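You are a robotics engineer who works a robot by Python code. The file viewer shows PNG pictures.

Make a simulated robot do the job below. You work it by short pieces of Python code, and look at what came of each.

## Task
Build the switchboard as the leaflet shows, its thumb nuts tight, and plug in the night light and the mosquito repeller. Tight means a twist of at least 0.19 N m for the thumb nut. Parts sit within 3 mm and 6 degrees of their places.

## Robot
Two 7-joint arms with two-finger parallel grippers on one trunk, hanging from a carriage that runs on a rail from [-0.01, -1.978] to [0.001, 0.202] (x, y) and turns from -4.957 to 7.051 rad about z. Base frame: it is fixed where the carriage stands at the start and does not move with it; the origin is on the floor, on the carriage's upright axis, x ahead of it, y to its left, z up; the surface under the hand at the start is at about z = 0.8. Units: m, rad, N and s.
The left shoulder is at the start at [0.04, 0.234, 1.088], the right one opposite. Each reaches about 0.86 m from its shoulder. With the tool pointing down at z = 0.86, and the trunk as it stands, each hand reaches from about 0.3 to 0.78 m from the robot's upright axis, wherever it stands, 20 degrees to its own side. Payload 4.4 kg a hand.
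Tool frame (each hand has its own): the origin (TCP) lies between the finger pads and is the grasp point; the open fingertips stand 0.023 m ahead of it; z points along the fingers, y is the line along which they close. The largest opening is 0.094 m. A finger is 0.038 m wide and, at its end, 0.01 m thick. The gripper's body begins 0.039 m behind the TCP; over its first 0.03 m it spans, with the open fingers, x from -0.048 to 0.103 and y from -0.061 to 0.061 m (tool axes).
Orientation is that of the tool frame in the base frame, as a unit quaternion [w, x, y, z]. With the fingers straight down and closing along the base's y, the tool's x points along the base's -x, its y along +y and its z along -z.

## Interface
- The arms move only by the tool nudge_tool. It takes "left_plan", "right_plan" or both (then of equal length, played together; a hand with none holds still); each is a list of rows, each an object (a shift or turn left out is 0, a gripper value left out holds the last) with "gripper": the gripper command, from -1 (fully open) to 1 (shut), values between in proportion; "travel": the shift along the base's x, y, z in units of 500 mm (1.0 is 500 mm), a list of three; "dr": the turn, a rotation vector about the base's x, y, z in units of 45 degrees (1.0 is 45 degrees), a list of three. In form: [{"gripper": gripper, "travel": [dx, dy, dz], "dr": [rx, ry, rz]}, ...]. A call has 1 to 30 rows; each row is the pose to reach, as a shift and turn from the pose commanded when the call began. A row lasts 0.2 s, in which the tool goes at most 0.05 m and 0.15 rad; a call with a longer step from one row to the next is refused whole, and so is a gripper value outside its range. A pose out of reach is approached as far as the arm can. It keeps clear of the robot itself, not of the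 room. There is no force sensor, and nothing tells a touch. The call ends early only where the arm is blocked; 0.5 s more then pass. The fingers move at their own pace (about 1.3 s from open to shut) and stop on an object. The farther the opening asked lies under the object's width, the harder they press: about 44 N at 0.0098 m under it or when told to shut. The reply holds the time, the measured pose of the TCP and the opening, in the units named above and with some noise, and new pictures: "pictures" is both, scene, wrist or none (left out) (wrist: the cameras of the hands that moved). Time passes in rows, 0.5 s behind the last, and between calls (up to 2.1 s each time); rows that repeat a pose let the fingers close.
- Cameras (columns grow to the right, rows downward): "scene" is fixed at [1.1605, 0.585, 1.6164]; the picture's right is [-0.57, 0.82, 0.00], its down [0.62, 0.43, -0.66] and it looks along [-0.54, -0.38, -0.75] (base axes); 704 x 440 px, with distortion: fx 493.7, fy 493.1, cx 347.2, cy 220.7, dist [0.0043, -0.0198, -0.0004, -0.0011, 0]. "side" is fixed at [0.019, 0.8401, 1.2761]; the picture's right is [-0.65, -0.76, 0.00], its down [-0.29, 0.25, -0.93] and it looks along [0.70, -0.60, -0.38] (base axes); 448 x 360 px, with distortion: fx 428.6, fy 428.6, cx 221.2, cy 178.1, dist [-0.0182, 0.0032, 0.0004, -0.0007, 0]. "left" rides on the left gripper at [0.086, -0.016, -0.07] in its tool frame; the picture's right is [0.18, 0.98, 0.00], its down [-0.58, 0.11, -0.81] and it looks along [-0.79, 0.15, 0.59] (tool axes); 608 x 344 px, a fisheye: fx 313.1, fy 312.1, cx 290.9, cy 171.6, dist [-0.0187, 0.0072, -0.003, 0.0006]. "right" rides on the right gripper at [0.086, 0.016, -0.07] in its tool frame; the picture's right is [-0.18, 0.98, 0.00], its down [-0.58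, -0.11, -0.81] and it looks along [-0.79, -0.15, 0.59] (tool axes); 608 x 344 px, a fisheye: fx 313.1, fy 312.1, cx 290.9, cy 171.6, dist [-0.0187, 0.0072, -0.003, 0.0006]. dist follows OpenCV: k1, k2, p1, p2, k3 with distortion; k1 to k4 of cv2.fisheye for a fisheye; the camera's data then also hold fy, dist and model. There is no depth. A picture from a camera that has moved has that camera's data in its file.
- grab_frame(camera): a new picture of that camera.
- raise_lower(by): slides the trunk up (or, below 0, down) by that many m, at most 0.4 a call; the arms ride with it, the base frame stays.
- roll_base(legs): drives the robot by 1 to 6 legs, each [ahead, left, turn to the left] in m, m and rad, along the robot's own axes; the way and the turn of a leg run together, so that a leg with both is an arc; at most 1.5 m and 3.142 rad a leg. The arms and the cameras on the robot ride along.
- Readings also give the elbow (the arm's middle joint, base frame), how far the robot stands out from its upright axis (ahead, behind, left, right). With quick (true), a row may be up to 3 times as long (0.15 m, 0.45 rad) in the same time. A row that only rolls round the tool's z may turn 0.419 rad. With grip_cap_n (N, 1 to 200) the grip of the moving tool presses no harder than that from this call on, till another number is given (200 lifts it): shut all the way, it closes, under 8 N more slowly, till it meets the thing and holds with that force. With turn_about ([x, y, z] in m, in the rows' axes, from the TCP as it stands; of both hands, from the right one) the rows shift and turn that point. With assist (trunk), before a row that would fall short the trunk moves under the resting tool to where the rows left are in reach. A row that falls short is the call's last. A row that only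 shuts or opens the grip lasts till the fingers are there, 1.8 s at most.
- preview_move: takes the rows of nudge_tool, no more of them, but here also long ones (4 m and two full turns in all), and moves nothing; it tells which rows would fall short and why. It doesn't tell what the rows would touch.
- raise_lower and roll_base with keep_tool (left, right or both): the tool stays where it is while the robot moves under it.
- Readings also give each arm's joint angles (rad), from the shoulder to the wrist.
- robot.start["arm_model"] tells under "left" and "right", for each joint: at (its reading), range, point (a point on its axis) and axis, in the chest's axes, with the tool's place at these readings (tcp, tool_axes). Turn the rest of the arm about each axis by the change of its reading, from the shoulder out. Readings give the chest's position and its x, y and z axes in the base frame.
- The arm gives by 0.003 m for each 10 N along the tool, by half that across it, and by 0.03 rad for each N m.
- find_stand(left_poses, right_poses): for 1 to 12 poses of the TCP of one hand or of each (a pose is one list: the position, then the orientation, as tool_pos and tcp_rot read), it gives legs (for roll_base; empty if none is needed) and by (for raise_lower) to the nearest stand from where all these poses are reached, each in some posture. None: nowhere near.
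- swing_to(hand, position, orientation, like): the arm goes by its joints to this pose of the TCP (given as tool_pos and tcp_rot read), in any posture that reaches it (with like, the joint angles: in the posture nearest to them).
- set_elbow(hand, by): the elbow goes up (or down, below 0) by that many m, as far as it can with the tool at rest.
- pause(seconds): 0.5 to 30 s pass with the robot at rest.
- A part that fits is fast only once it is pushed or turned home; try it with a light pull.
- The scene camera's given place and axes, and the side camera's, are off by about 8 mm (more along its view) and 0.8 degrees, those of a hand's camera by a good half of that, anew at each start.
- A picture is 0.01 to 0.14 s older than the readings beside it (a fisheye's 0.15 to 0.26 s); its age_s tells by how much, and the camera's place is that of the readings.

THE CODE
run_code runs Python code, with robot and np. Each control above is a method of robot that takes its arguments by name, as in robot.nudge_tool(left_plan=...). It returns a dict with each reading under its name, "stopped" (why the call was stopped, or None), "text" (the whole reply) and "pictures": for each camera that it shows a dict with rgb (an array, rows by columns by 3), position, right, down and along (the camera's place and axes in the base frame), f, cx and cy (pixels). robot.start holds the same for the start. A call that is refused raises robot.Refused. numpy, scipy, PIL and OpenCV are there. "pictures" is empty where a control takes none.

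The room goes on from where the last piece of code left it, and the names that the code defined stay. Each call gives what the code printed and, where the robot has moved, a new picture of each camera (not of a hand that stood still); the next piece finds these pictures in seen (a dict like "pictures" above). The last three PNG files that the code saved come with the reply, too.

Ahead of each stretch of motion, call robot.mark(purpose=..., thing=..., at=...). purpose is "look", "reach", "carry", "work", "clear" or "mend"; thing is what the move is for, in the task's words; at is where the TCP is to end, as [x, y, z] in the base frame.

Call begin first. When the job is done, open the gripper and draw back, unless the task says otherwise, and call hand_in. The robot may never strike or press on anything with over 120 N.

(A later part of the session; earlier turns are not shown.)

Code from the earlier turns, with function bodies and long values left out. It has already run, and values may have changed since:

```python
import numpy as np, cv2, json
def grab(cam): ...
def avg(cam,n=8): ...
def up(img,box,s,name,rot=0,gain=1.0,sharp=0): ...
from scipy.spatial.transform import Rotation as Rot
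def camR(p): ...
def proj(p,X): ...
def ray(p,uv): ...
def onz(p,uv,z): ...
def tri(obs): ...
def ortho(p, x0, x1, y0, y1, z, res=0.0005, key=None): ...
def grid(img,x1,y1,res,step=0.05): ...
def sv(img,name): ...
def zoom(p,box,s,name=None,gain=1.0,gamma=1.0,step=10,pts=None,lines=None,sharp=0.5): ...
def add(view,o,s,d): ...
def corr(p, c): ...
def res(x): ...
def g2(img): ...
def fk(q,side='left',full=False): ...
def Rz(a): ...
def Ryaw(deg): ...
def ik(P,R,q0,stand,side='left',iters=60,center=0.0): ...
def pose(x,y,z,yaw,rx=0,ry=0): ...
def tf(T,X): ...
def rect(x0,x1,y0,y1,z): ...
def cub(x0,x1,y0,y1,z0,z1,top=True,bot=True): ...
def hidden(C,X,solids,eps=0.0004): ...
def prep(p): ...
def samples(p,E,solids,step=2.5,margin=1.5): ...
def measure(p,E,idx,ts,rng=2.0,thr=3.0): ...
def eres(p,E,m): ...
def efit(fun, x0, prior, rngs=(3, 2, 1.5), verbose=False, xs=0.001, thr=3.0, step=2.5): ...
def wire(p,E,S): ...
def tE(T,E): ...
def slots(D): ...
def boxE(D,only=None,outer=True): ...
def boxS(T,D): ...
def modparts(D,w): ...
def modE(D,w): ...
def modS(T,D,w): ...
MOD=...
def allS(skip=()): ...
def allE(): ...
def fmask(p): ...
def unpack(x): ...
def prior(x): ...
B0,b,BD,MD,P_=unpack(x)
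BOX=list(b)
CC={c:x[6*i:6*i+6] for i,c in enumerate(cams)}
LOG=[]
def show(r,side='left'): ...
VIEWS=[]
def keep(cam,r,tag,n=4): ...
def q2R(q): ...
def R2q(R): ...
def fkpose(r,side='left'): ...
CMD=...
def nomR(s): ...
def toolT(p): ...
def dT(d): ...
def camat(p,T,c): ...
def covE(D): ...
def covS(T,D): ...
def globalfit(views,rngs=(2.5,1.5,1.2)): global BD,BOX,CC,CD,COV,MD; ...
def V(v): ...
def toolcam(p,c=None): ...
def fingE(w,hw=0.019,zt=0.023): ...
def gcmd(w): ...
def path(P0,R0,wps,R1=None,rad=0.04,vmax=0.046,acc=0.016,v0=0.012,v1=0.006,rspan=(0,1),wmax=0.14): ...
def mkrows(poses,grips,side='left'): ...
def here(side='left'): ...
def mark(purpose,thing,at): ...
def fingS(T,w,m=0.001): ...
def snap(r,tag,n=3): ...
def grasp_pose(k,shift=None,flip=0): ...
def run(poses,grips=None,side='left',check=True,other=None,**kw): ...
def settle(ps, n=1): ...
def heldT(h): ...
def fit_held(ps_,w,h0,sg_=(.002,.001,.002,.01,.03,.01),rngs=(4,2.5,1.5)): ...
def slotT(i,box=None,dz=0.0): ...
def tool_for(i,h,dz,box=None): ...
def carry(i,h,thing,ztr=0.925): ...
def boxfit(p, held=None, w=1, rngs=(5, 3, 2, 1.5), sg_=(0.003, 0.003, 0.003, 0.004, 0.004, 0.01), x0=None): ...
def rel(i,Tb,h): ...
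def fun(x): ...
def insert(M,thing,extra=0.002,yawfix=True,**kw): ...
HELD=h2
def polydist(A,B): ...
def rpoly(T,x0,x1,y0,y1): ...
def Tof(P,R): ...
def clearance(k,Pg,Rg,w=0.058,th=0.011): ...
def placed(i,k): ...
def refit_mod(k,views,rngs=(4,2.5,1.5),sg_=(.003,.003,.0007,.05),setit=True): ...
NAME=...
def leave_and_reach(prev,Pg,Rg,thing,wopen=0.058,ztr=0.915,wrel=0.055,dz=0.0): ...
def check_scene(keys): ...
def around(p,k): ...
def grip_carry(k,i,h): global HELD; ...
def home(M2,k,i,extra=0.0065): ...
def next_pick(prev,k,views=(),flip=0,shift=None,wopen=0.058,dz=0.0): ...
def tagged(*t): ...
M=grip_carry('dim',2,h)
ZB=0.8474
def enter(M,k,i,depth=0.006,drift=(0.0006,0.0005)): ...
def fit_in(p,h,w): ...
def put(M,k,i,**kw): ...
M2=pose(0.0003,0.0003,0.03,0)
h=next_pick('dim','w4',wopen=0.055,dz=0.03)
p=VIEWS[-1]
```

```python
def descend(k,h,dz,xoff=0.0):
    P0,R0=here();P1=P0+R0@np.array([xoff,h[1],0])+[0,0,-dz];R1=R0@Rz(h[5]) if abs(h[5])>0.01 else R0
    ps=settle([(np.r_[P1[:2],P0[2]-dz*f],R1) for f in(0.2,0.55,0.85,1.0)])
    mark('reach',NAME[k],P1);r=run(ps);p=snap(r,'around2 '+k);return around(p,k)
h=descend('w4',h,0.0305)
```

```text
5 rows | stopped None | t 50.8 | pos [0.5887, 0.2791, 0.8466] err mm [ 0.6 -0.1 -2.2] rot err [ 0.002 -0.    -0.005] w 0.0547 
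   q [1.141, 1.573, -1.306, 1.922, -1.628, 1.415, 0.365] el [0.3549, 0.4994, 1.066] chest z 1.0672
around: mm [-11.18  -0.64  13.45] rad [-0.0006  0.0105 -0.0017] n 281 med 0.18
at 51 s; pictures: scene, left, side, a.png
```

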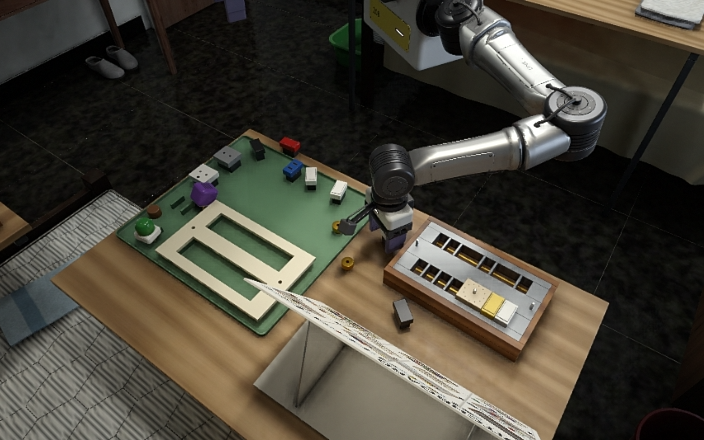

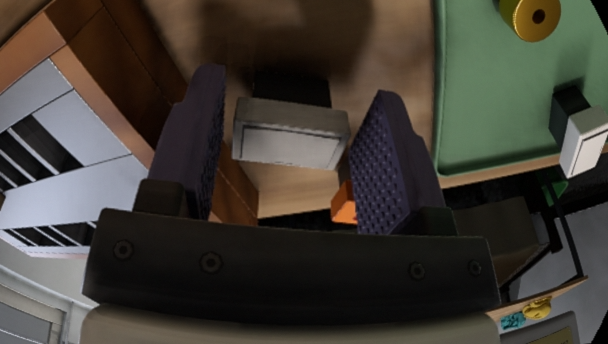

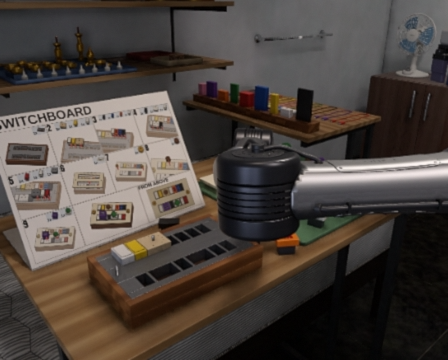

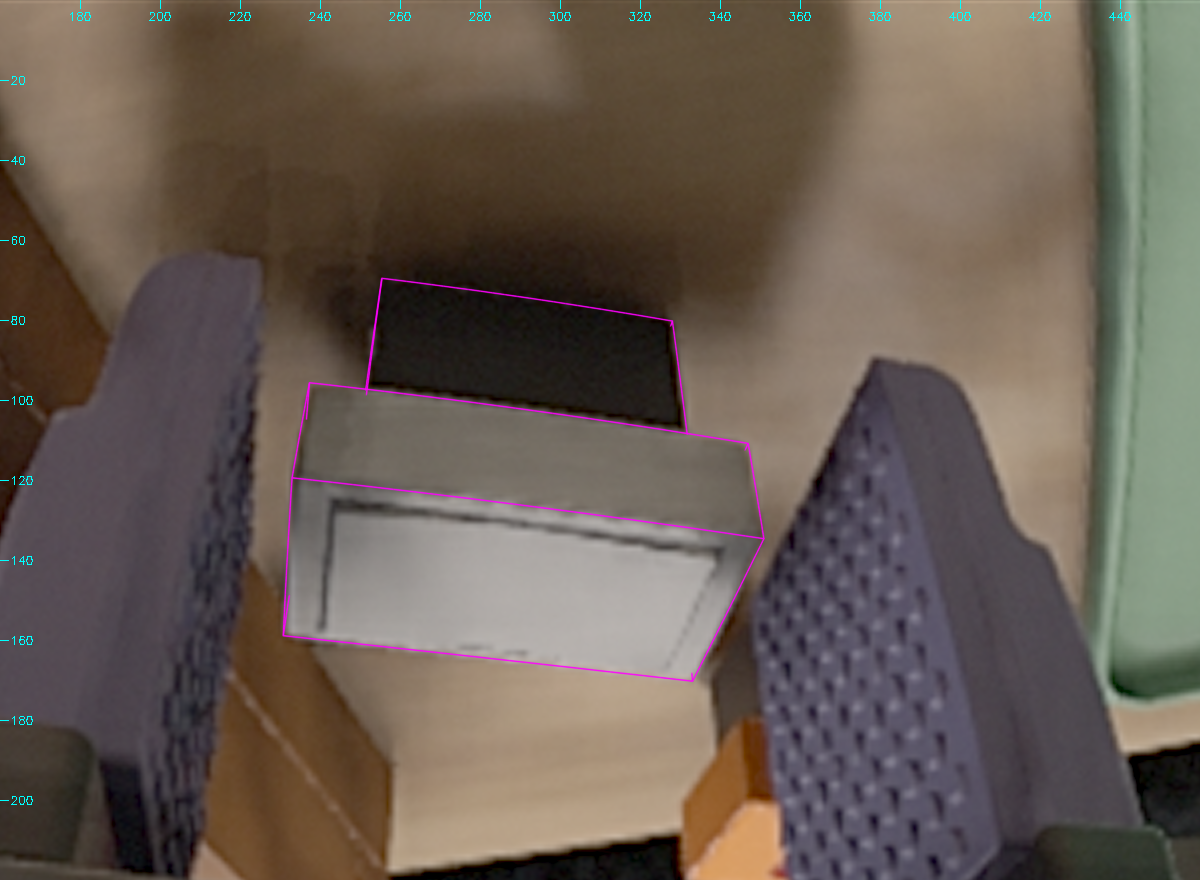

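```python
M=grip_carry('w4',3,h)
if np.abs(M[:2,3]).max()<0.0025: put(M,'w4',3)
```

```text
1 rows | stopped None | t 52.3 | pos [0.5885, 0.2792, 0.8465] err mm [ 0.4  0.  -2.3] rot err [-0.    -0.002  0.001] w 0.044 
   q [1.14, 1.574, -1.306, 1.922, -1.627, 1.415, 0.37] el [0.3549, 0.4994, 1.066] chest z 1.0672
13 rows | stopped None | t 55.2 | pos [0.6308, 0.44, 0.9043] err mm [ 0.  -0.2 -0.8] rot err [ 0.003 -0.003  0.004] w 0.044 
   q [1.141, 1.705, -1.211, 1.548, -1.517, 1.501, -1.25] el [0.3128, 0.5196, 1.0863] chest z 1.0672
held mm [-10.44  -0.04  13.88] rad [-0.0015  0.0078 -0.0007] n 296 med 0.2 sd [0.07 0.04 0.07 1.47 1.74 1.75]
box d mm [-1.25 -0.83  2.31] rad [-0.0079  0.0017 -0.0024] n 440 med 0.25 sd [0.04 0.05 0.06 0.62 0.42 0.44]
in slot frame: top [-0.2  -1.76 45.24] foot [ 0.13 -1.87  9.94] rot [-0.003  -0.0094  0.0008]
box by commanded pose [0.5915 0.4661 0.8463] vs [0.5915 0.4653 0.848 ]
correction [-0.56  1.35  0.  ]
5 rows | stopped None | t 56.5 | pos [0.6314, 0.4419, 0.8907] err mm [1.2 0.3 0.1] rot err [ 0.003 -0.003  0.005] w 0.044 
   q [1.121, 1.707, -1.236, 1.548, -1.511, 1.457, -1.253] el [0.3128, 0.5196, 1.0863] chest z 1.0672
held mm [-10.56  -0.09  13.99] rad [-0.0018  0.0082 -0.0006] n 233 med 0.21
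box d mm [-1.14 -0.88 -0.03] rad [ 0.0013 -0.      0.0026] n 415 med 0.26 sd [0.06 0.04 0.07 0.69 0.59 0.48]
in slot frame: top [-0.09  0.16 29.28] foot [-0.08 -0.05 -6.02] rot [-0.006  -0.0003  0.0068]
entered True
6 rows | stopped None | t 57.8 | pos [0.6312, 0.4415, 0.8749] err mm [ 0.7 -0.2  6.9] rot err [ 0.003 -0.003  0.005] w 0.044 
   q [1.098, 1.7, -1.258, 1.543, -1.508, 1.414, -1.253] el [0.317, 0.5193, 1.0884] chest z 1.0671
held mm [-10.58   0.38  13.84] rad [-0.0011  0.0079 -0.0009] n 222 med 0.12
box d mm [-0.59 -0.41 -0.58] rad [-0.0009  0.001   0.0013] n 432 med 0.23 sd [0.04 0.03 0.06 0.56 0.51 0.41]
in slot frame: top [ 0.47  0.54 13.14] foot [  0.56   0.37 -22.16] rot [-0.005  -0.0023  0.0064]
HOME
at 58 s; pictures: scene, left, side, a.png, b.png
```

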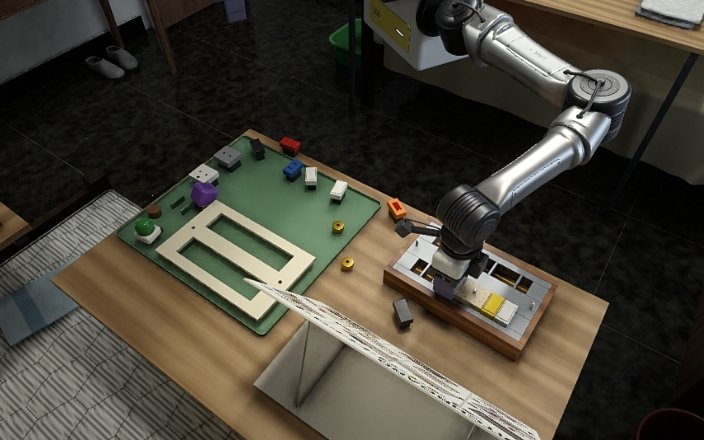

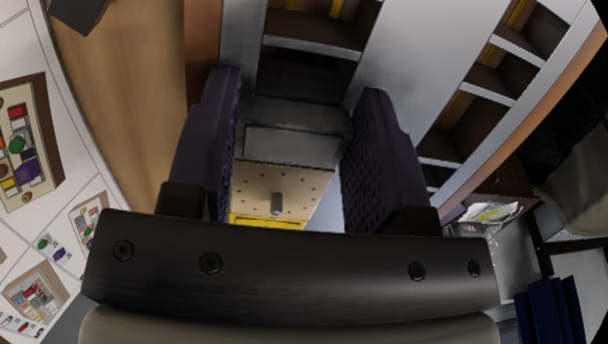

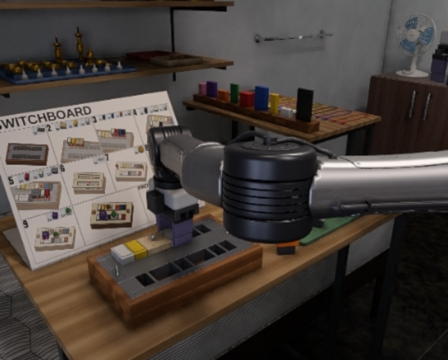

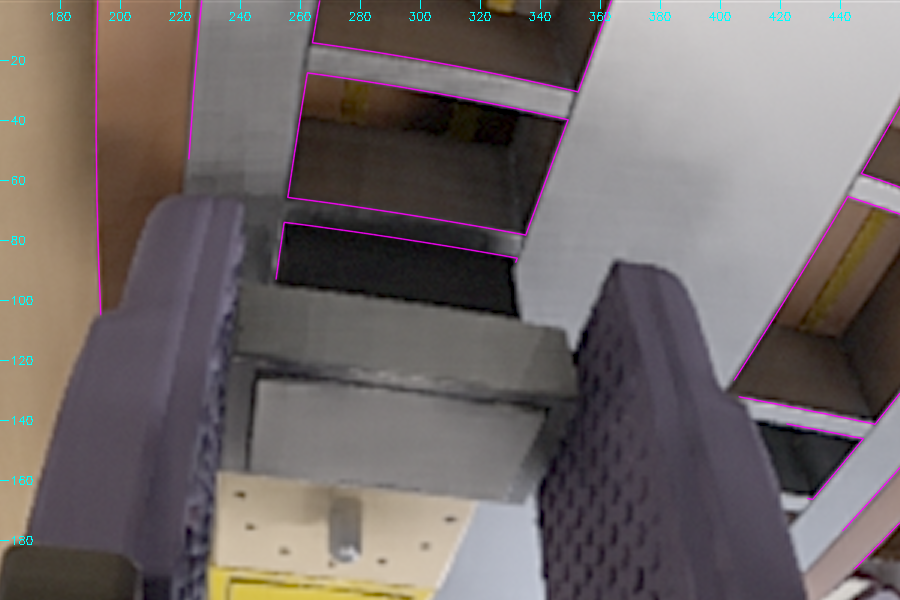

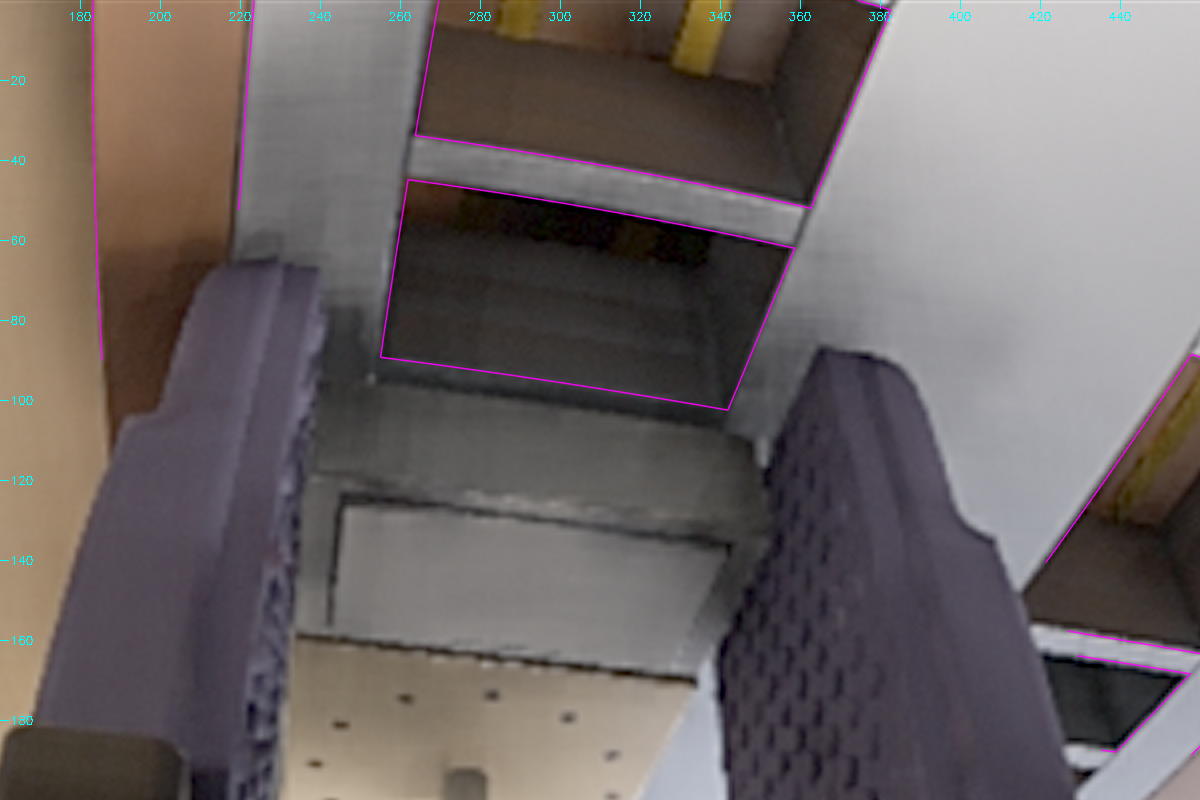

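```python
MOD['orange'][2]=0.8350
h=next_pick('w4','orange')
```

```text
orange moved mm [-1.1 -0.9  0.1] deg -0.65 n 49 med 0.13
[0.5171 0.2509 0.8485] {}
2 rows | stopped None | t 58.7 | pos [0.6308, 0.4407, 0.8748] err mm [ 0.3 -1.  -0.1] rot err [ 0.003 -0.003 -0.007] w 0.0548 
   q [1.096, 1.7, -1.255, 1.543, -1.51, 1.415, -1.262] el [0.317, 0.5193, 1.0884] chest z 1.0668
13 rows | stopped None | t 61.5 | pos [0.5167, 0.2508, 0.8475] err mm [-0.4 -0.1 -1. ] rot err [-0.001 -0.002  0.   ] w 0.0576 
   q [0.977, 1.646, -1.189, 2.19, -1.662, 1.375, 0.506] el [0.3351, 0.513, 1.0787] chest z 1.0669
around: mm [-11.14  -0.14  17.15] rad [-0.0017  0.0088  0.0058] n 285 med 0.24
at 62 s; pictures: scene, left, side, a.png
```

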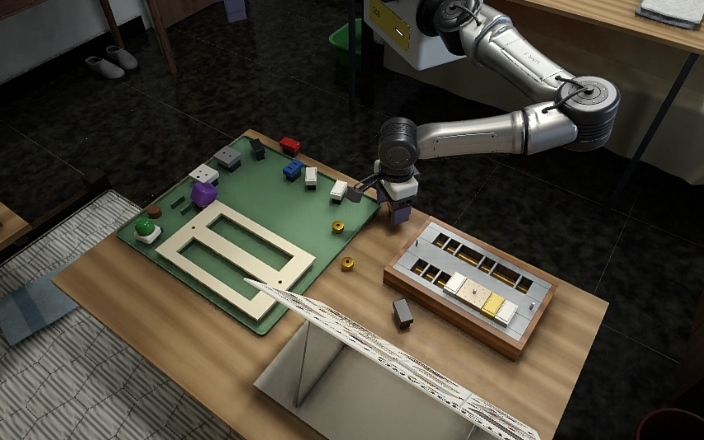

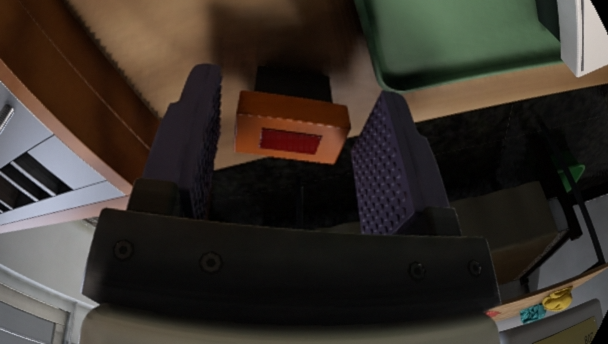

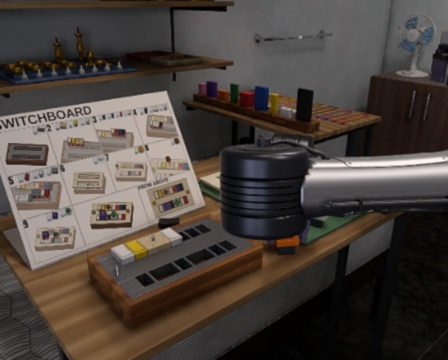

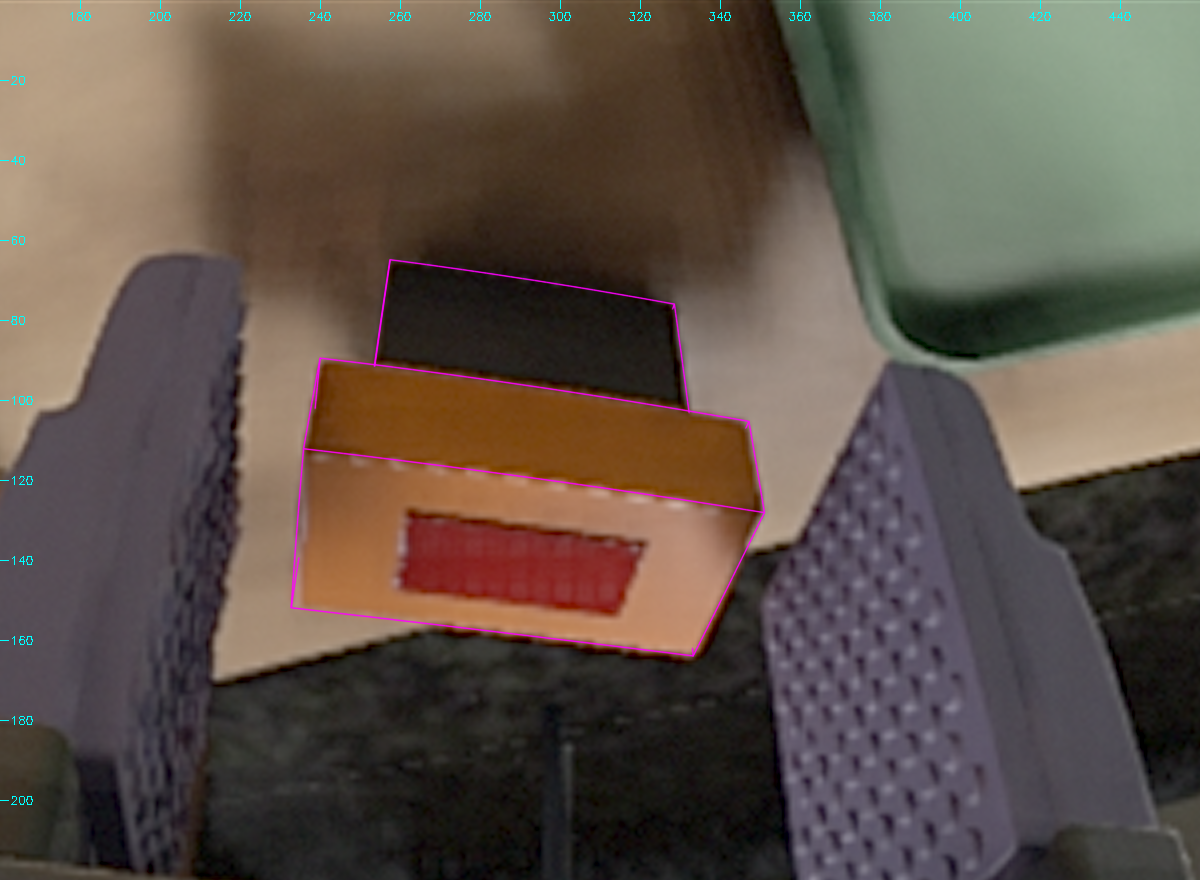

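```python
def grip_carry(k,i,h):
    global HELD
    w=MOD[k][4];P0,R0=here()
    mark('reach',NAME[k],P0)
    if abs(h[1]-0.0)>0.0015 or abs(h[5])>0.03:
        R1=R0@Rz(h[5]);P1=P0+R0@np.array([0,h[1],0]);r=run([(P1,R1),(P1,R1)],[CMD['left'][2],1.0],check=False)
    else: r=run([here()],1.0,check=False)
    assert 0.0415<r['left_width']<0.0455,r['left_width']
    p=snap(r,'grip '+k,2)
    h0=fit_held([p],w,[h[0],0.0002,min(h[2],0.0142),0,0,0],sg_=(.002,.0005,.002,.002,.003,.002),rngs=(5,3,2,1.5));h0[3:]=0;h0[1]=0.0002
    assert 0.0115<h0[2]<0.0165
    r=carry(i,h0,NAME[k]);p=snap(r,'hover slot%d'%i)
    HELD=fit_held([p],w,h0,sg_=(.002,.0007,.001,.003,.004,.003))
    Tb,(tc,E,S)=boxfit(p,HELD,w);M=rel(i,Tb,HELD)
    print('box by commanded pose',(Tof(*here())@Tb)[:3,3],'vs',np.array(BOX[:3]))
    zoom(p,(140,0,480,200),4,'c.png',gamma=0.55,lines=wire(tc,E,S)+wire(tc,tE(heldT(HELD),modE(MD,w)),modS(heldT(HELD),MD,w)),step=20)
    p['Tb']=Tb;p['h']=HELD
    return M
M=grip_carry('orange',4,h)
if np.abs(M[:2,3]).max()<0.0025: put(M,'orange',4)
```

```text
1 rows | stopped None | t 62.9 | pos [0.5169, 0.2509, 0.8477] err mm [-0.2  0.  -0.8] rot err [-0.001 -0.002  0.   ] w 0.0436 
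   q [0.977, 1.648, -1.189, 2.19, -1.662, 1.375, 0.506] el [0.3349, 0.5098, 1.0723] chest z 1.0669
held mm [-10.99   0.16  13.81] rad [-0.0012  0.008   0.0021] n 288 med 0.23 sd [0.08 0.03 0.08 1.31 1.52 1.45]
13 rows | stopped None | t 65.8 | pos [0.6301, 0.4147, 0.9053] err mm [ 0.2 -0.7  0.3] rot err [-0.001  0.001  0.001] w 0.0436 
   q [0.993, 1.696, -1.072, 1.6, -1.504, 1.494, -1.185] el [0.32, 0.517, 1.0896] chest z 1.0669
held mm [-11.13   0.11  14.28] rad [-0.0025  0.0102  0.0005] n 280 med 0.15 sd [0.09 0.04 0.08 1.69 1.86 1.98]
box d mm [-0.33 -0.55  1.94] rad [-0.0066  0.0024 -0.0015] n 391 med 0.23 sd [0.07 0.05 0.08 0.76 0.7  0.52]
in slot frame: top [-0.83 -0.74 45.78] foot [-0.69 -1.06 10.49] rot [-0.0091 -0.004  -0.0007]
box by commanded pose [0.5921 0.4661 0.8452] vs [0.5915 0.4653 0.848 ]
correction [0.16 0.43 0.  ]
5 rows | stopped None | t 67.1 | pos [0.6303, 0.4161, 0.8912] err mm [0.2 0.2 0.2] rot err [0.    0.    0.001] w 0.0436 
   q [0.974, 1.691, -1.094, 1.595, -1.506, 1.454, -1.187] el [0.3224, 0.5222, 1.0884] chest z 1.0669
held mm [-11.24   0.    14.34] rad [-0.0025  0.0105  0.0005] n 229 med 0.17
box d mm [-1.2  -0.86  1.06] rad [-0.0078  0.0018 -0.0015] n 378 med 0.23 sd [0.06 0.04 0.07 0.66 0.66 0.46]
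in slot frame: top [-0.1  -0.2  30.31] foot [ 0.1  -0.49 -4.99] rot [-0.0083 -0.0056 -0.0013]
entered True
6 rows | stopped None | t 68.4 | pos [0.6312, 0.4167, 0.8749] err mm [0.8 0.5 6.5] rot err [-0.001 -0.001  0.001] w 0.0436 
   q [0.951, 1.688, -1.117, 1.593, -1.504, 1.405, -1.187] el [0.3252, 0.5192, 1.089] chest z 1.0671
held mm [-11.2    0.45  14.19] rad [-0.002   0.0103  0.0001] n 226 med 0.13
box d mm [-0.8  -0.01 -0.26] rad [0.0048 0.0001 0.0023] n 396 med 0.19 sd [0.05 0.03 0.06 0.55 0.65 0.42]
in slot frame: top [ 0.75  0.77 12.87] foot [  0.57   0.36 -22.43] rot [-0.0116  0.005   0.0036]
HOME
at 68 s; pictures: scene, left, side, c.png, a.png, b.png
```

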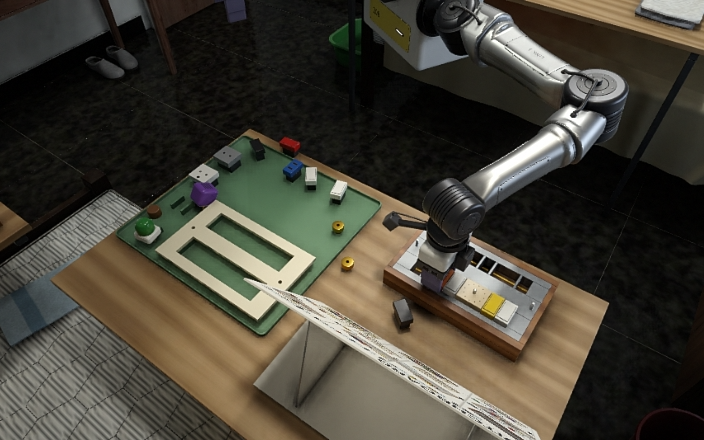

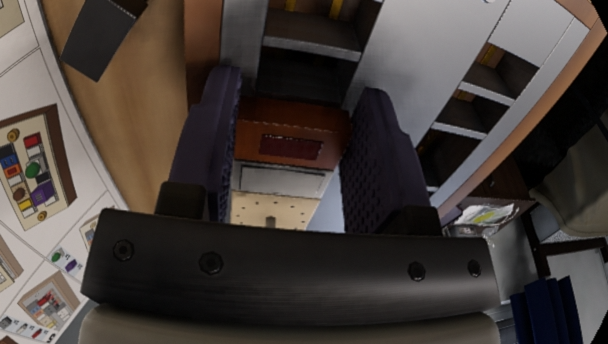

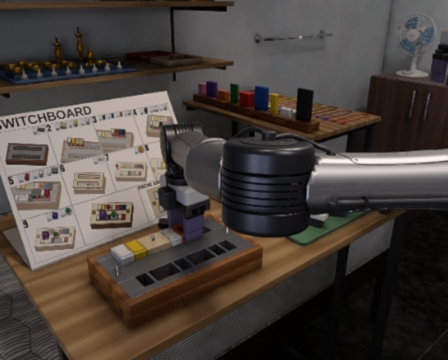

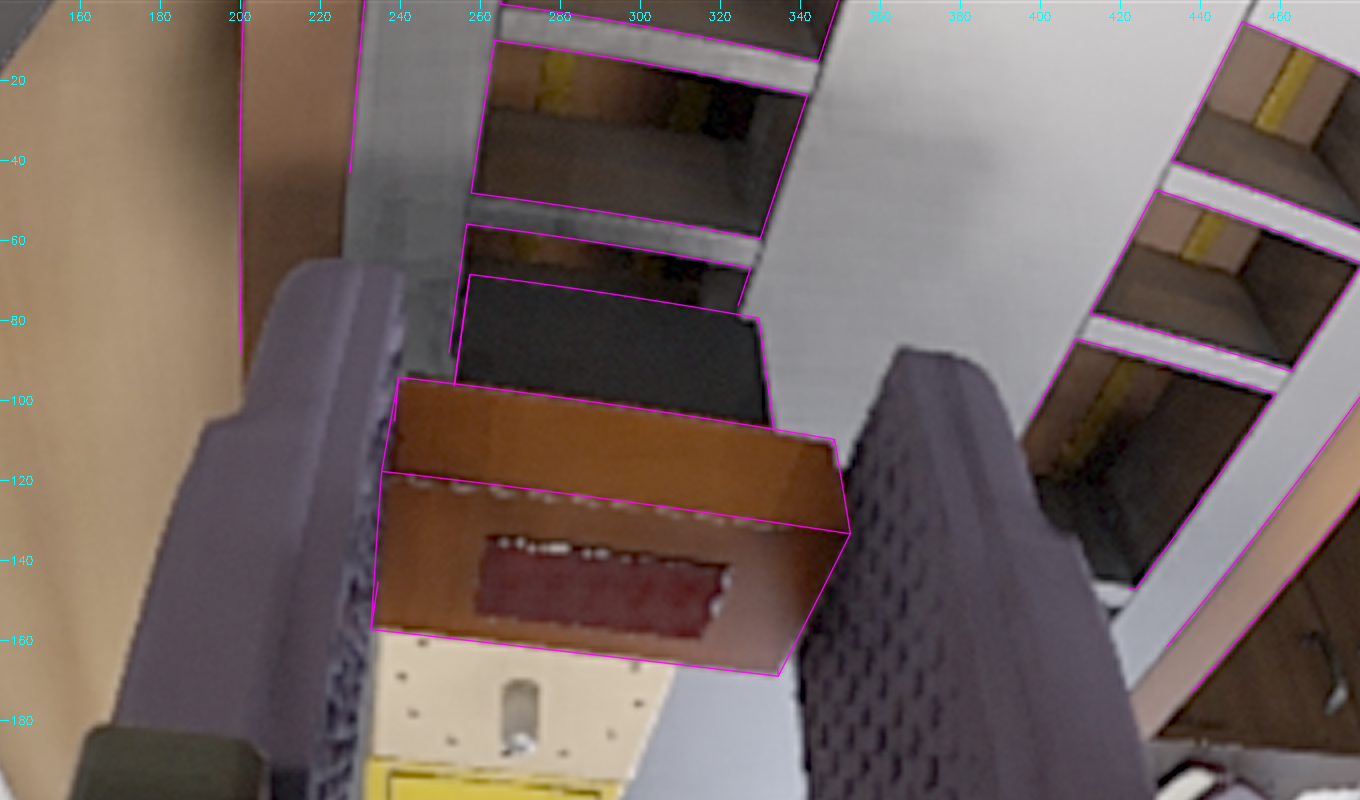

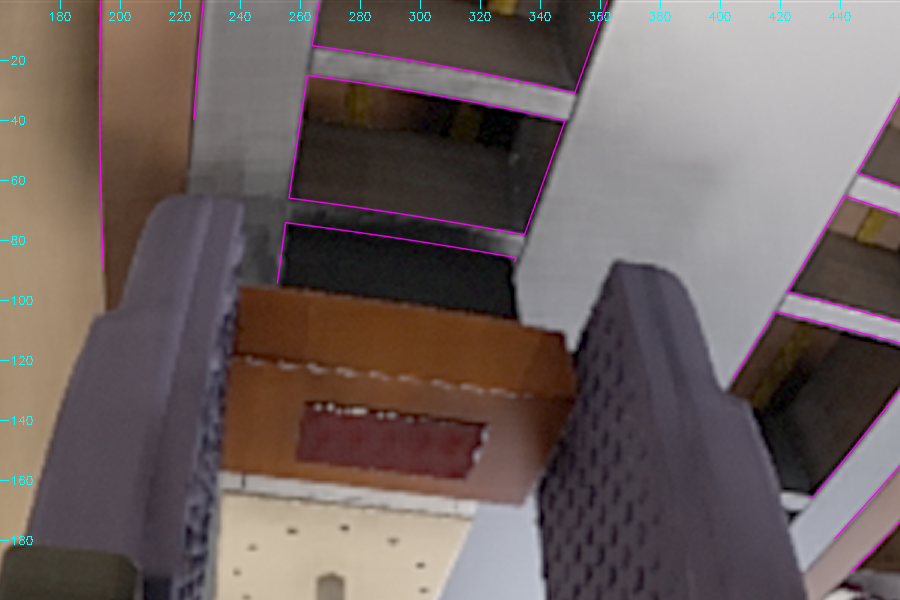

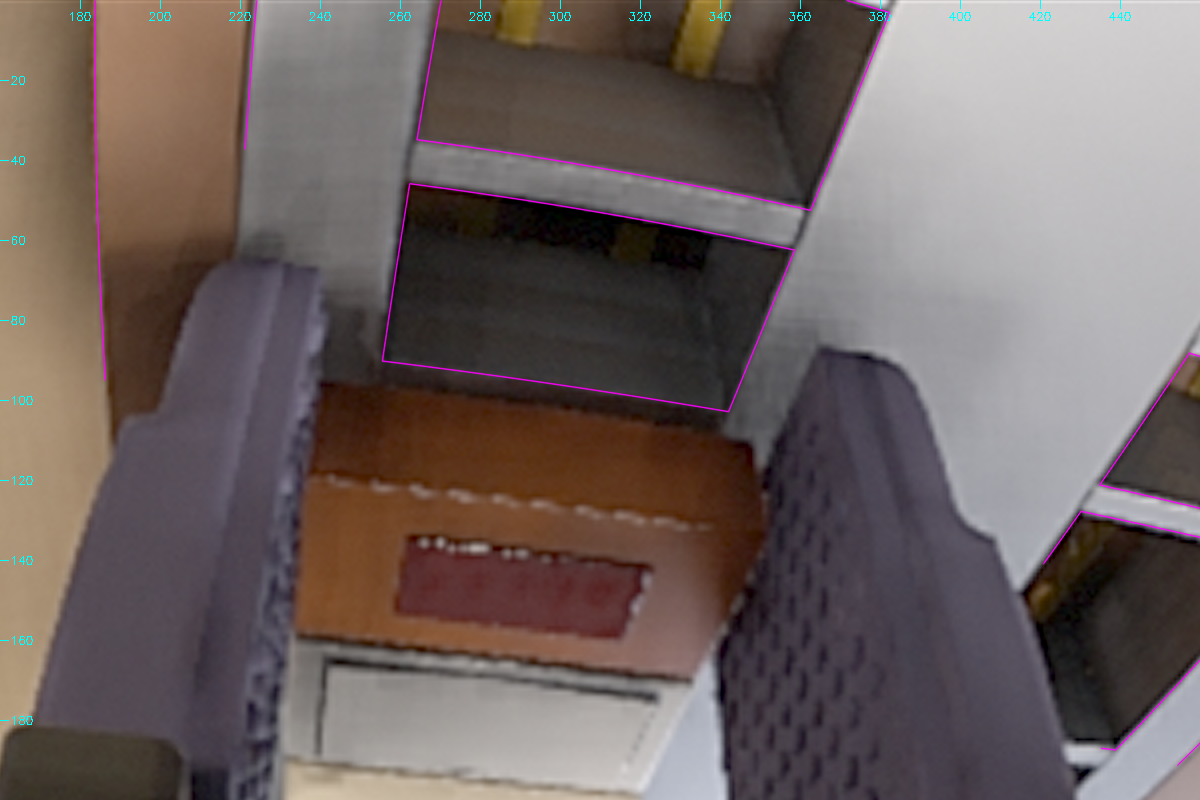

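```python
for k in('blue','w2','w3','k1','gsock','wsock'): MOD[k][2]=0.8393
MOD['red'][2]=MOD['k2'][2]=0.8352
h=next_pick('orange','blue')
```

```text
blue moved mm [-0.6 -0.2 -0. ] deg 1.19 n 50 med 0.16
[ 0.5408 -0.0131  0.8528] {}
2 rows | stopped None | t 69.3 | pos [0.6312, 0.4166, 0.8748] err mm [ 0.8  0.4 -0.1] rot err [-0.001 -0.001  0.001] w 0.0548 
   q [0.951, 1.688, -1.115, 1.592, -1.504, 1.405, -1.189] el [0.3223, 0.5202, 1.0856] chest z 1.0668
15 rows | stopped None | t 72.8 | pos [0.5397, -0.0137, 0.8529] err mm [-1.1 -0.6  0.1] rot err [ 0.001  0.004 -0.002] w 0.0577 
   q [1.124, 0.873, -1.15, 1.957, -1.808, 1.74, -0.072] el [0.4896, 0.3073, 0.969] chest z 1.0696
around: mm [-9.74  0.56 14.35] rad [-0.003   0.0057 -0.0072] n 254 med 0.15
at 73 s; pictures: scene, left, side, a.png
```

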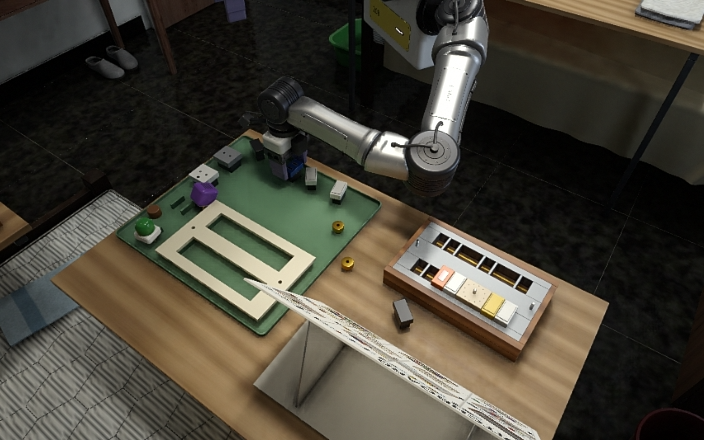

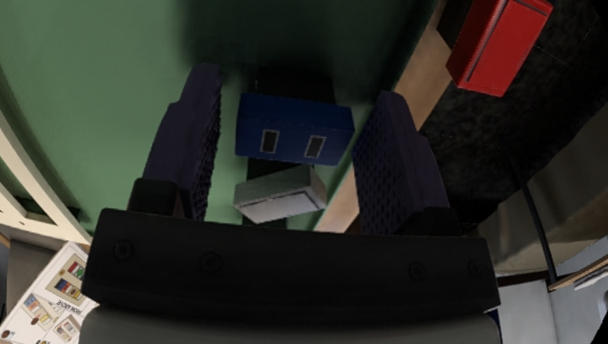

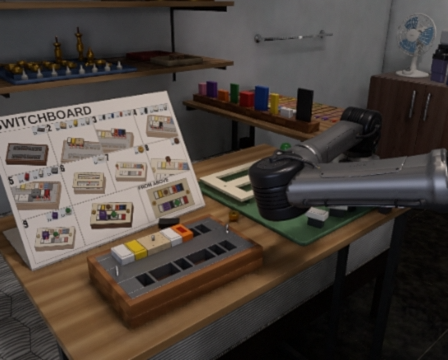

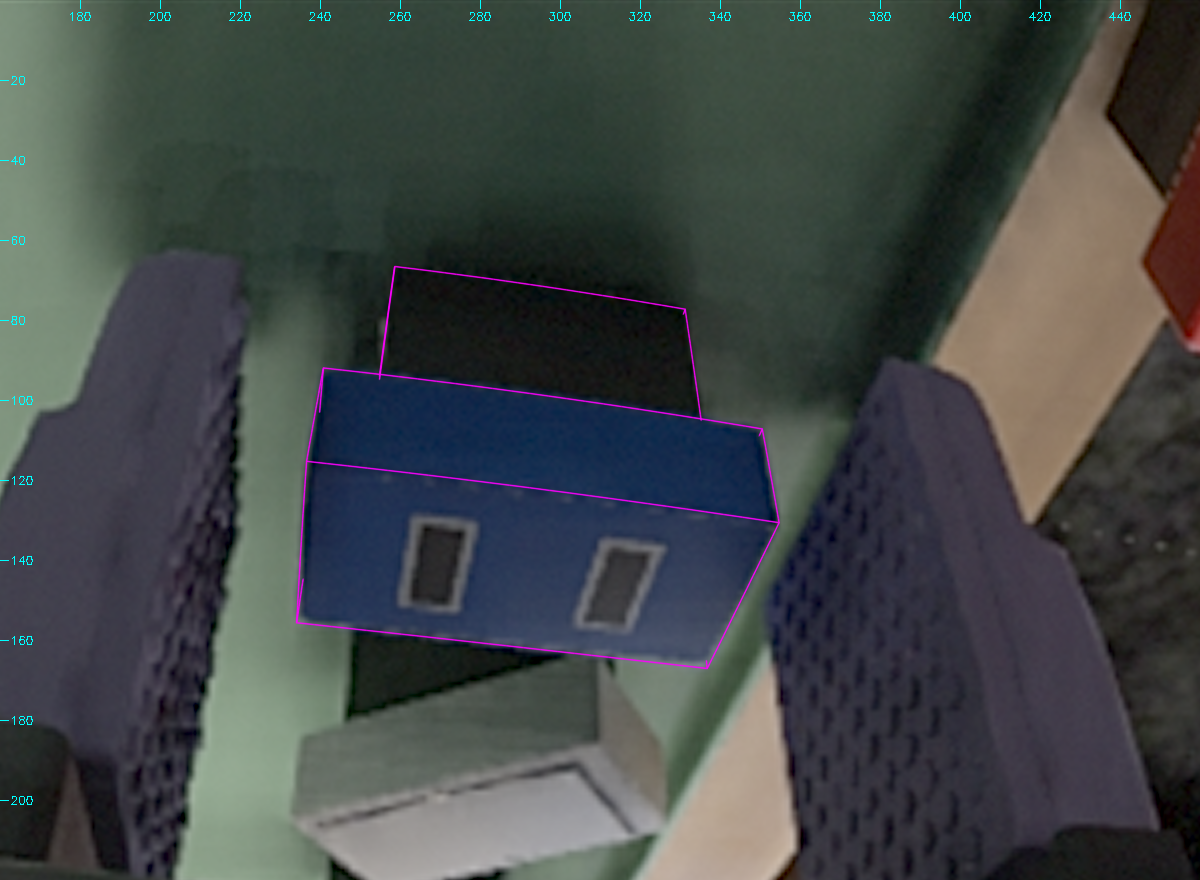

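```python
mark('reach','blue module',CMD['left'][0])
r=robot.set_elbow(hand='left',by=0.11);LOG.append(r);show(r)
p=snap(r,'around blue b');h=around(p,'blue')
```

```text
stopped: None | t 74.3 | pos [0.5396, -0.0139, 0.8537] rot [-0.001, -0.705, 0.709, 0.001] w 0.0577 
  q [1.613, 0.904, -1.792, 1.957, -1.62, 1.384, -0.023] el [0.5014, 0.3052, 1.0793] chest [-0.0005, 0.0002, 1.0758]
around: mm [-10.35   1.83  14.54] rad [-0.0002  0.007  -0.0091] n 278 med 0.17
at 74 s; pictures: scene, side, a.png
```

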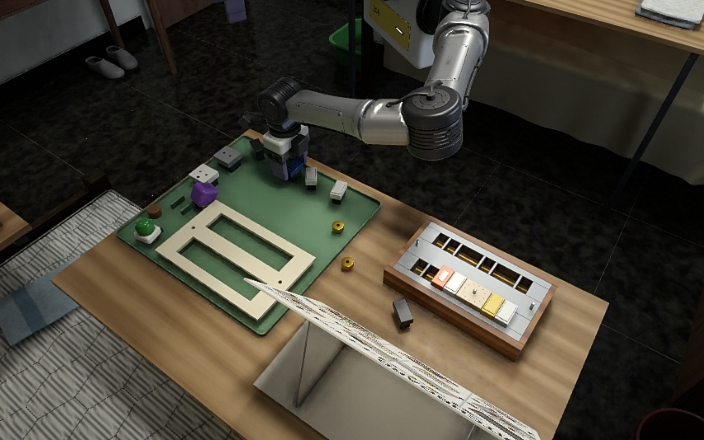

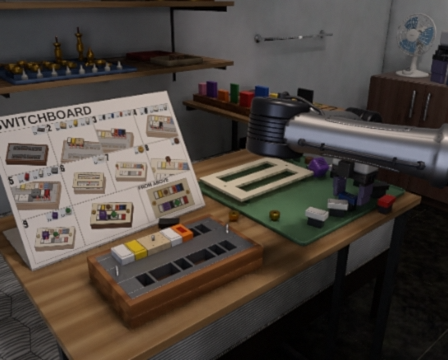

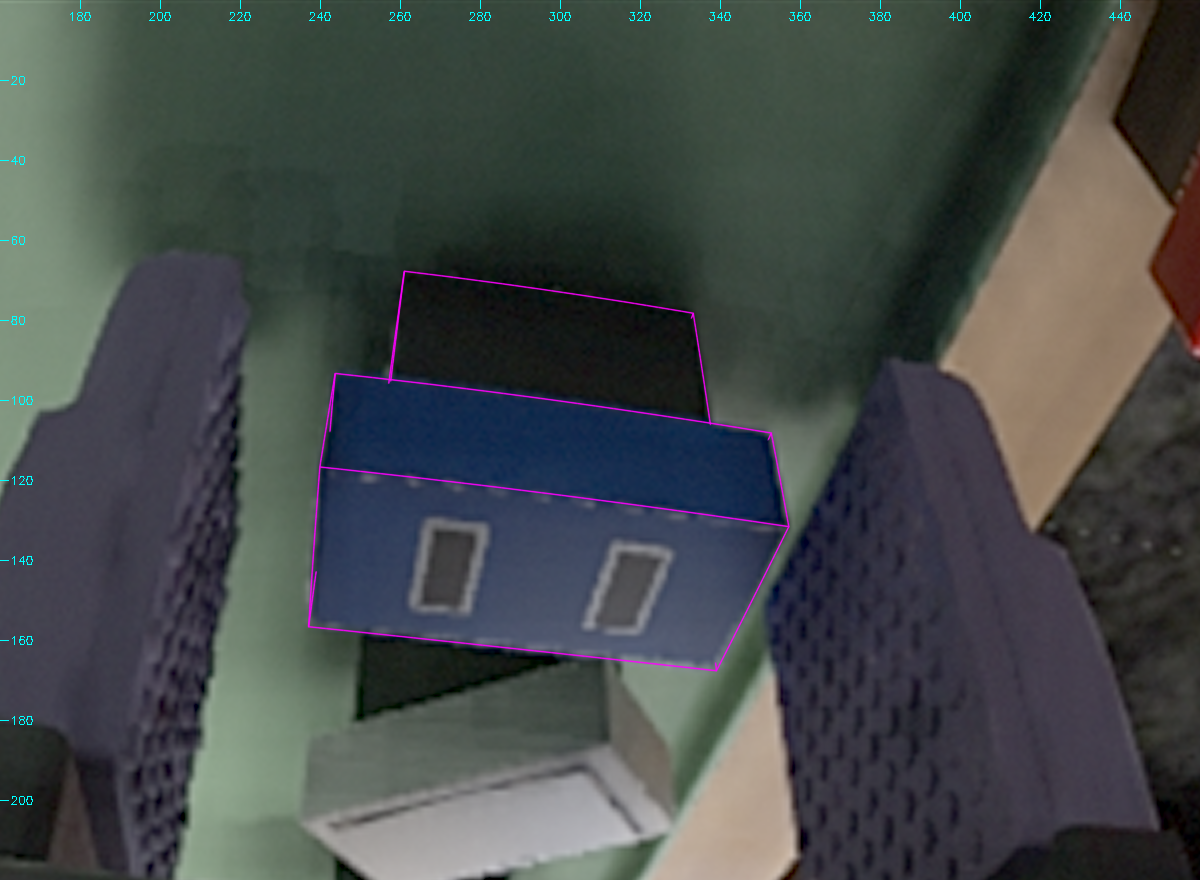

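```python
h[1]=0.001
M=grip_carry('blue',5,h)
if np.abs(M[:2,3]).max()<0.0025: put(M,'blue',5)
```

```text
1 rows | stopped None | t 75.6 | pos [0.5405, -0.0131, 0.853] err mm [-0.3  0.   0.2] rot err [-0.003  0.     0.001] w 0.0435 
   q [1.609, 0.904, -1.792, 1.955, -1.621, 1.386, -0.023] el [0.5053, 0.3053, 1.0782] chest z 1.0738
held mm [-9.68  0.22 14.13] rad [ 0.0013  0.0063 -0.0014] n 250 med 0.17 sd [0.13 0.06 0.12 1.64 2.11 1.69]
15 rows | stopped None | t 78.8 | pos [0.6293, 0.3901, 0.9055] err mm [ 0.2 -1.7  0.1] rot err [-0.001  0.001 -0.002] w 0.0435 
   q [1.623, 1.656, -1.628, 1.641, -1.574, 1.566, -1.121] el [0.3284, 0.5158, 1.0706] chest z 1.0713
held mm [-10.03   0.15  14.83] rad [0.0005 0.0128 0.0016] n 291 med 0.18 sd [0.09 0.04 0.08 1.71 1.73 2.  ]
box d mm [ 0.1  -0.88  3.47] rad [-0.0038 -0.0007  0.0017] n 367 med 0.18 sd [0.07 0.07 0.1  0.95 0.62 0.5 ]
in slot frame: top [-0.47 -0.07 46.8 ] foot [-0.4  -0.58 11.51] rot [-0.0145 -0.0021 -0.0007]
box by commanded pose [0.592  0.4658 0.8439] vs [0.5915 0.4653 0.848 ]
correction [-0.17 -0.12  0.  ]
5 rows | stopped None | t 80.1 | pos [0.6291, 0.3915, 0.8931] err mm [ 0.2 -0.2  1.6] rot err [-0.001  0.001 -0.002] w 0.0435 
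   q [1.6, 1.655, -1.648, 1.642, -1.576, 1.525, -1.121] el [0.3276, 0.5187, 1.0702] chest z 1.0713
held mm [-10.17   0.1   14.94] rad [0.001  0.0131 0.0014] n 223 med 0.19
box d mm [-0.63 -1.01  0.  ] rad [-0.0052  0.0009  0.0013] n 360 med 0.19 sd [0.06 0.05 0.08 0.8  0.68 0.46]
in slot frame: top [-0.42  0.23 30.19] foot [-0.25 -0.2  -5.1 ] rot [-0.0122 -0.005  -0.0022]
entered True
6 rows | stopped None | t 81.4 | pos [0.6287, 0.3925, 0.874] err mm [-0.7  0.8  5.1] rot err [0.001 0.001 0.001] w 0.0435 
   q [1.567, 1.649, -1.667, 1.639, -1.578, 1.475, -1.117] el [0.3277, 0.5156, 1.0684] chest z 1.0724
held mm [-10.26   0.18  14.81] rad [0.0015 0.0126 0.0009] n 200 med 0.19
box d mm [-0.67  0.76  1.13] rad [-0.0031 -0.0001  0.0013] n 364 med 0.19 sd [0.05 0.04 0.08 0.84 0.64 0.51]
in slot frame: top [ 0.7   0.98 13.25] foot [  0.8    0.61 -22.04] rot [-0.0106 -0.0028  0.0005]
HOME
at 81 s; pictures: scene, left, side, c.png, a.png, b.png
```

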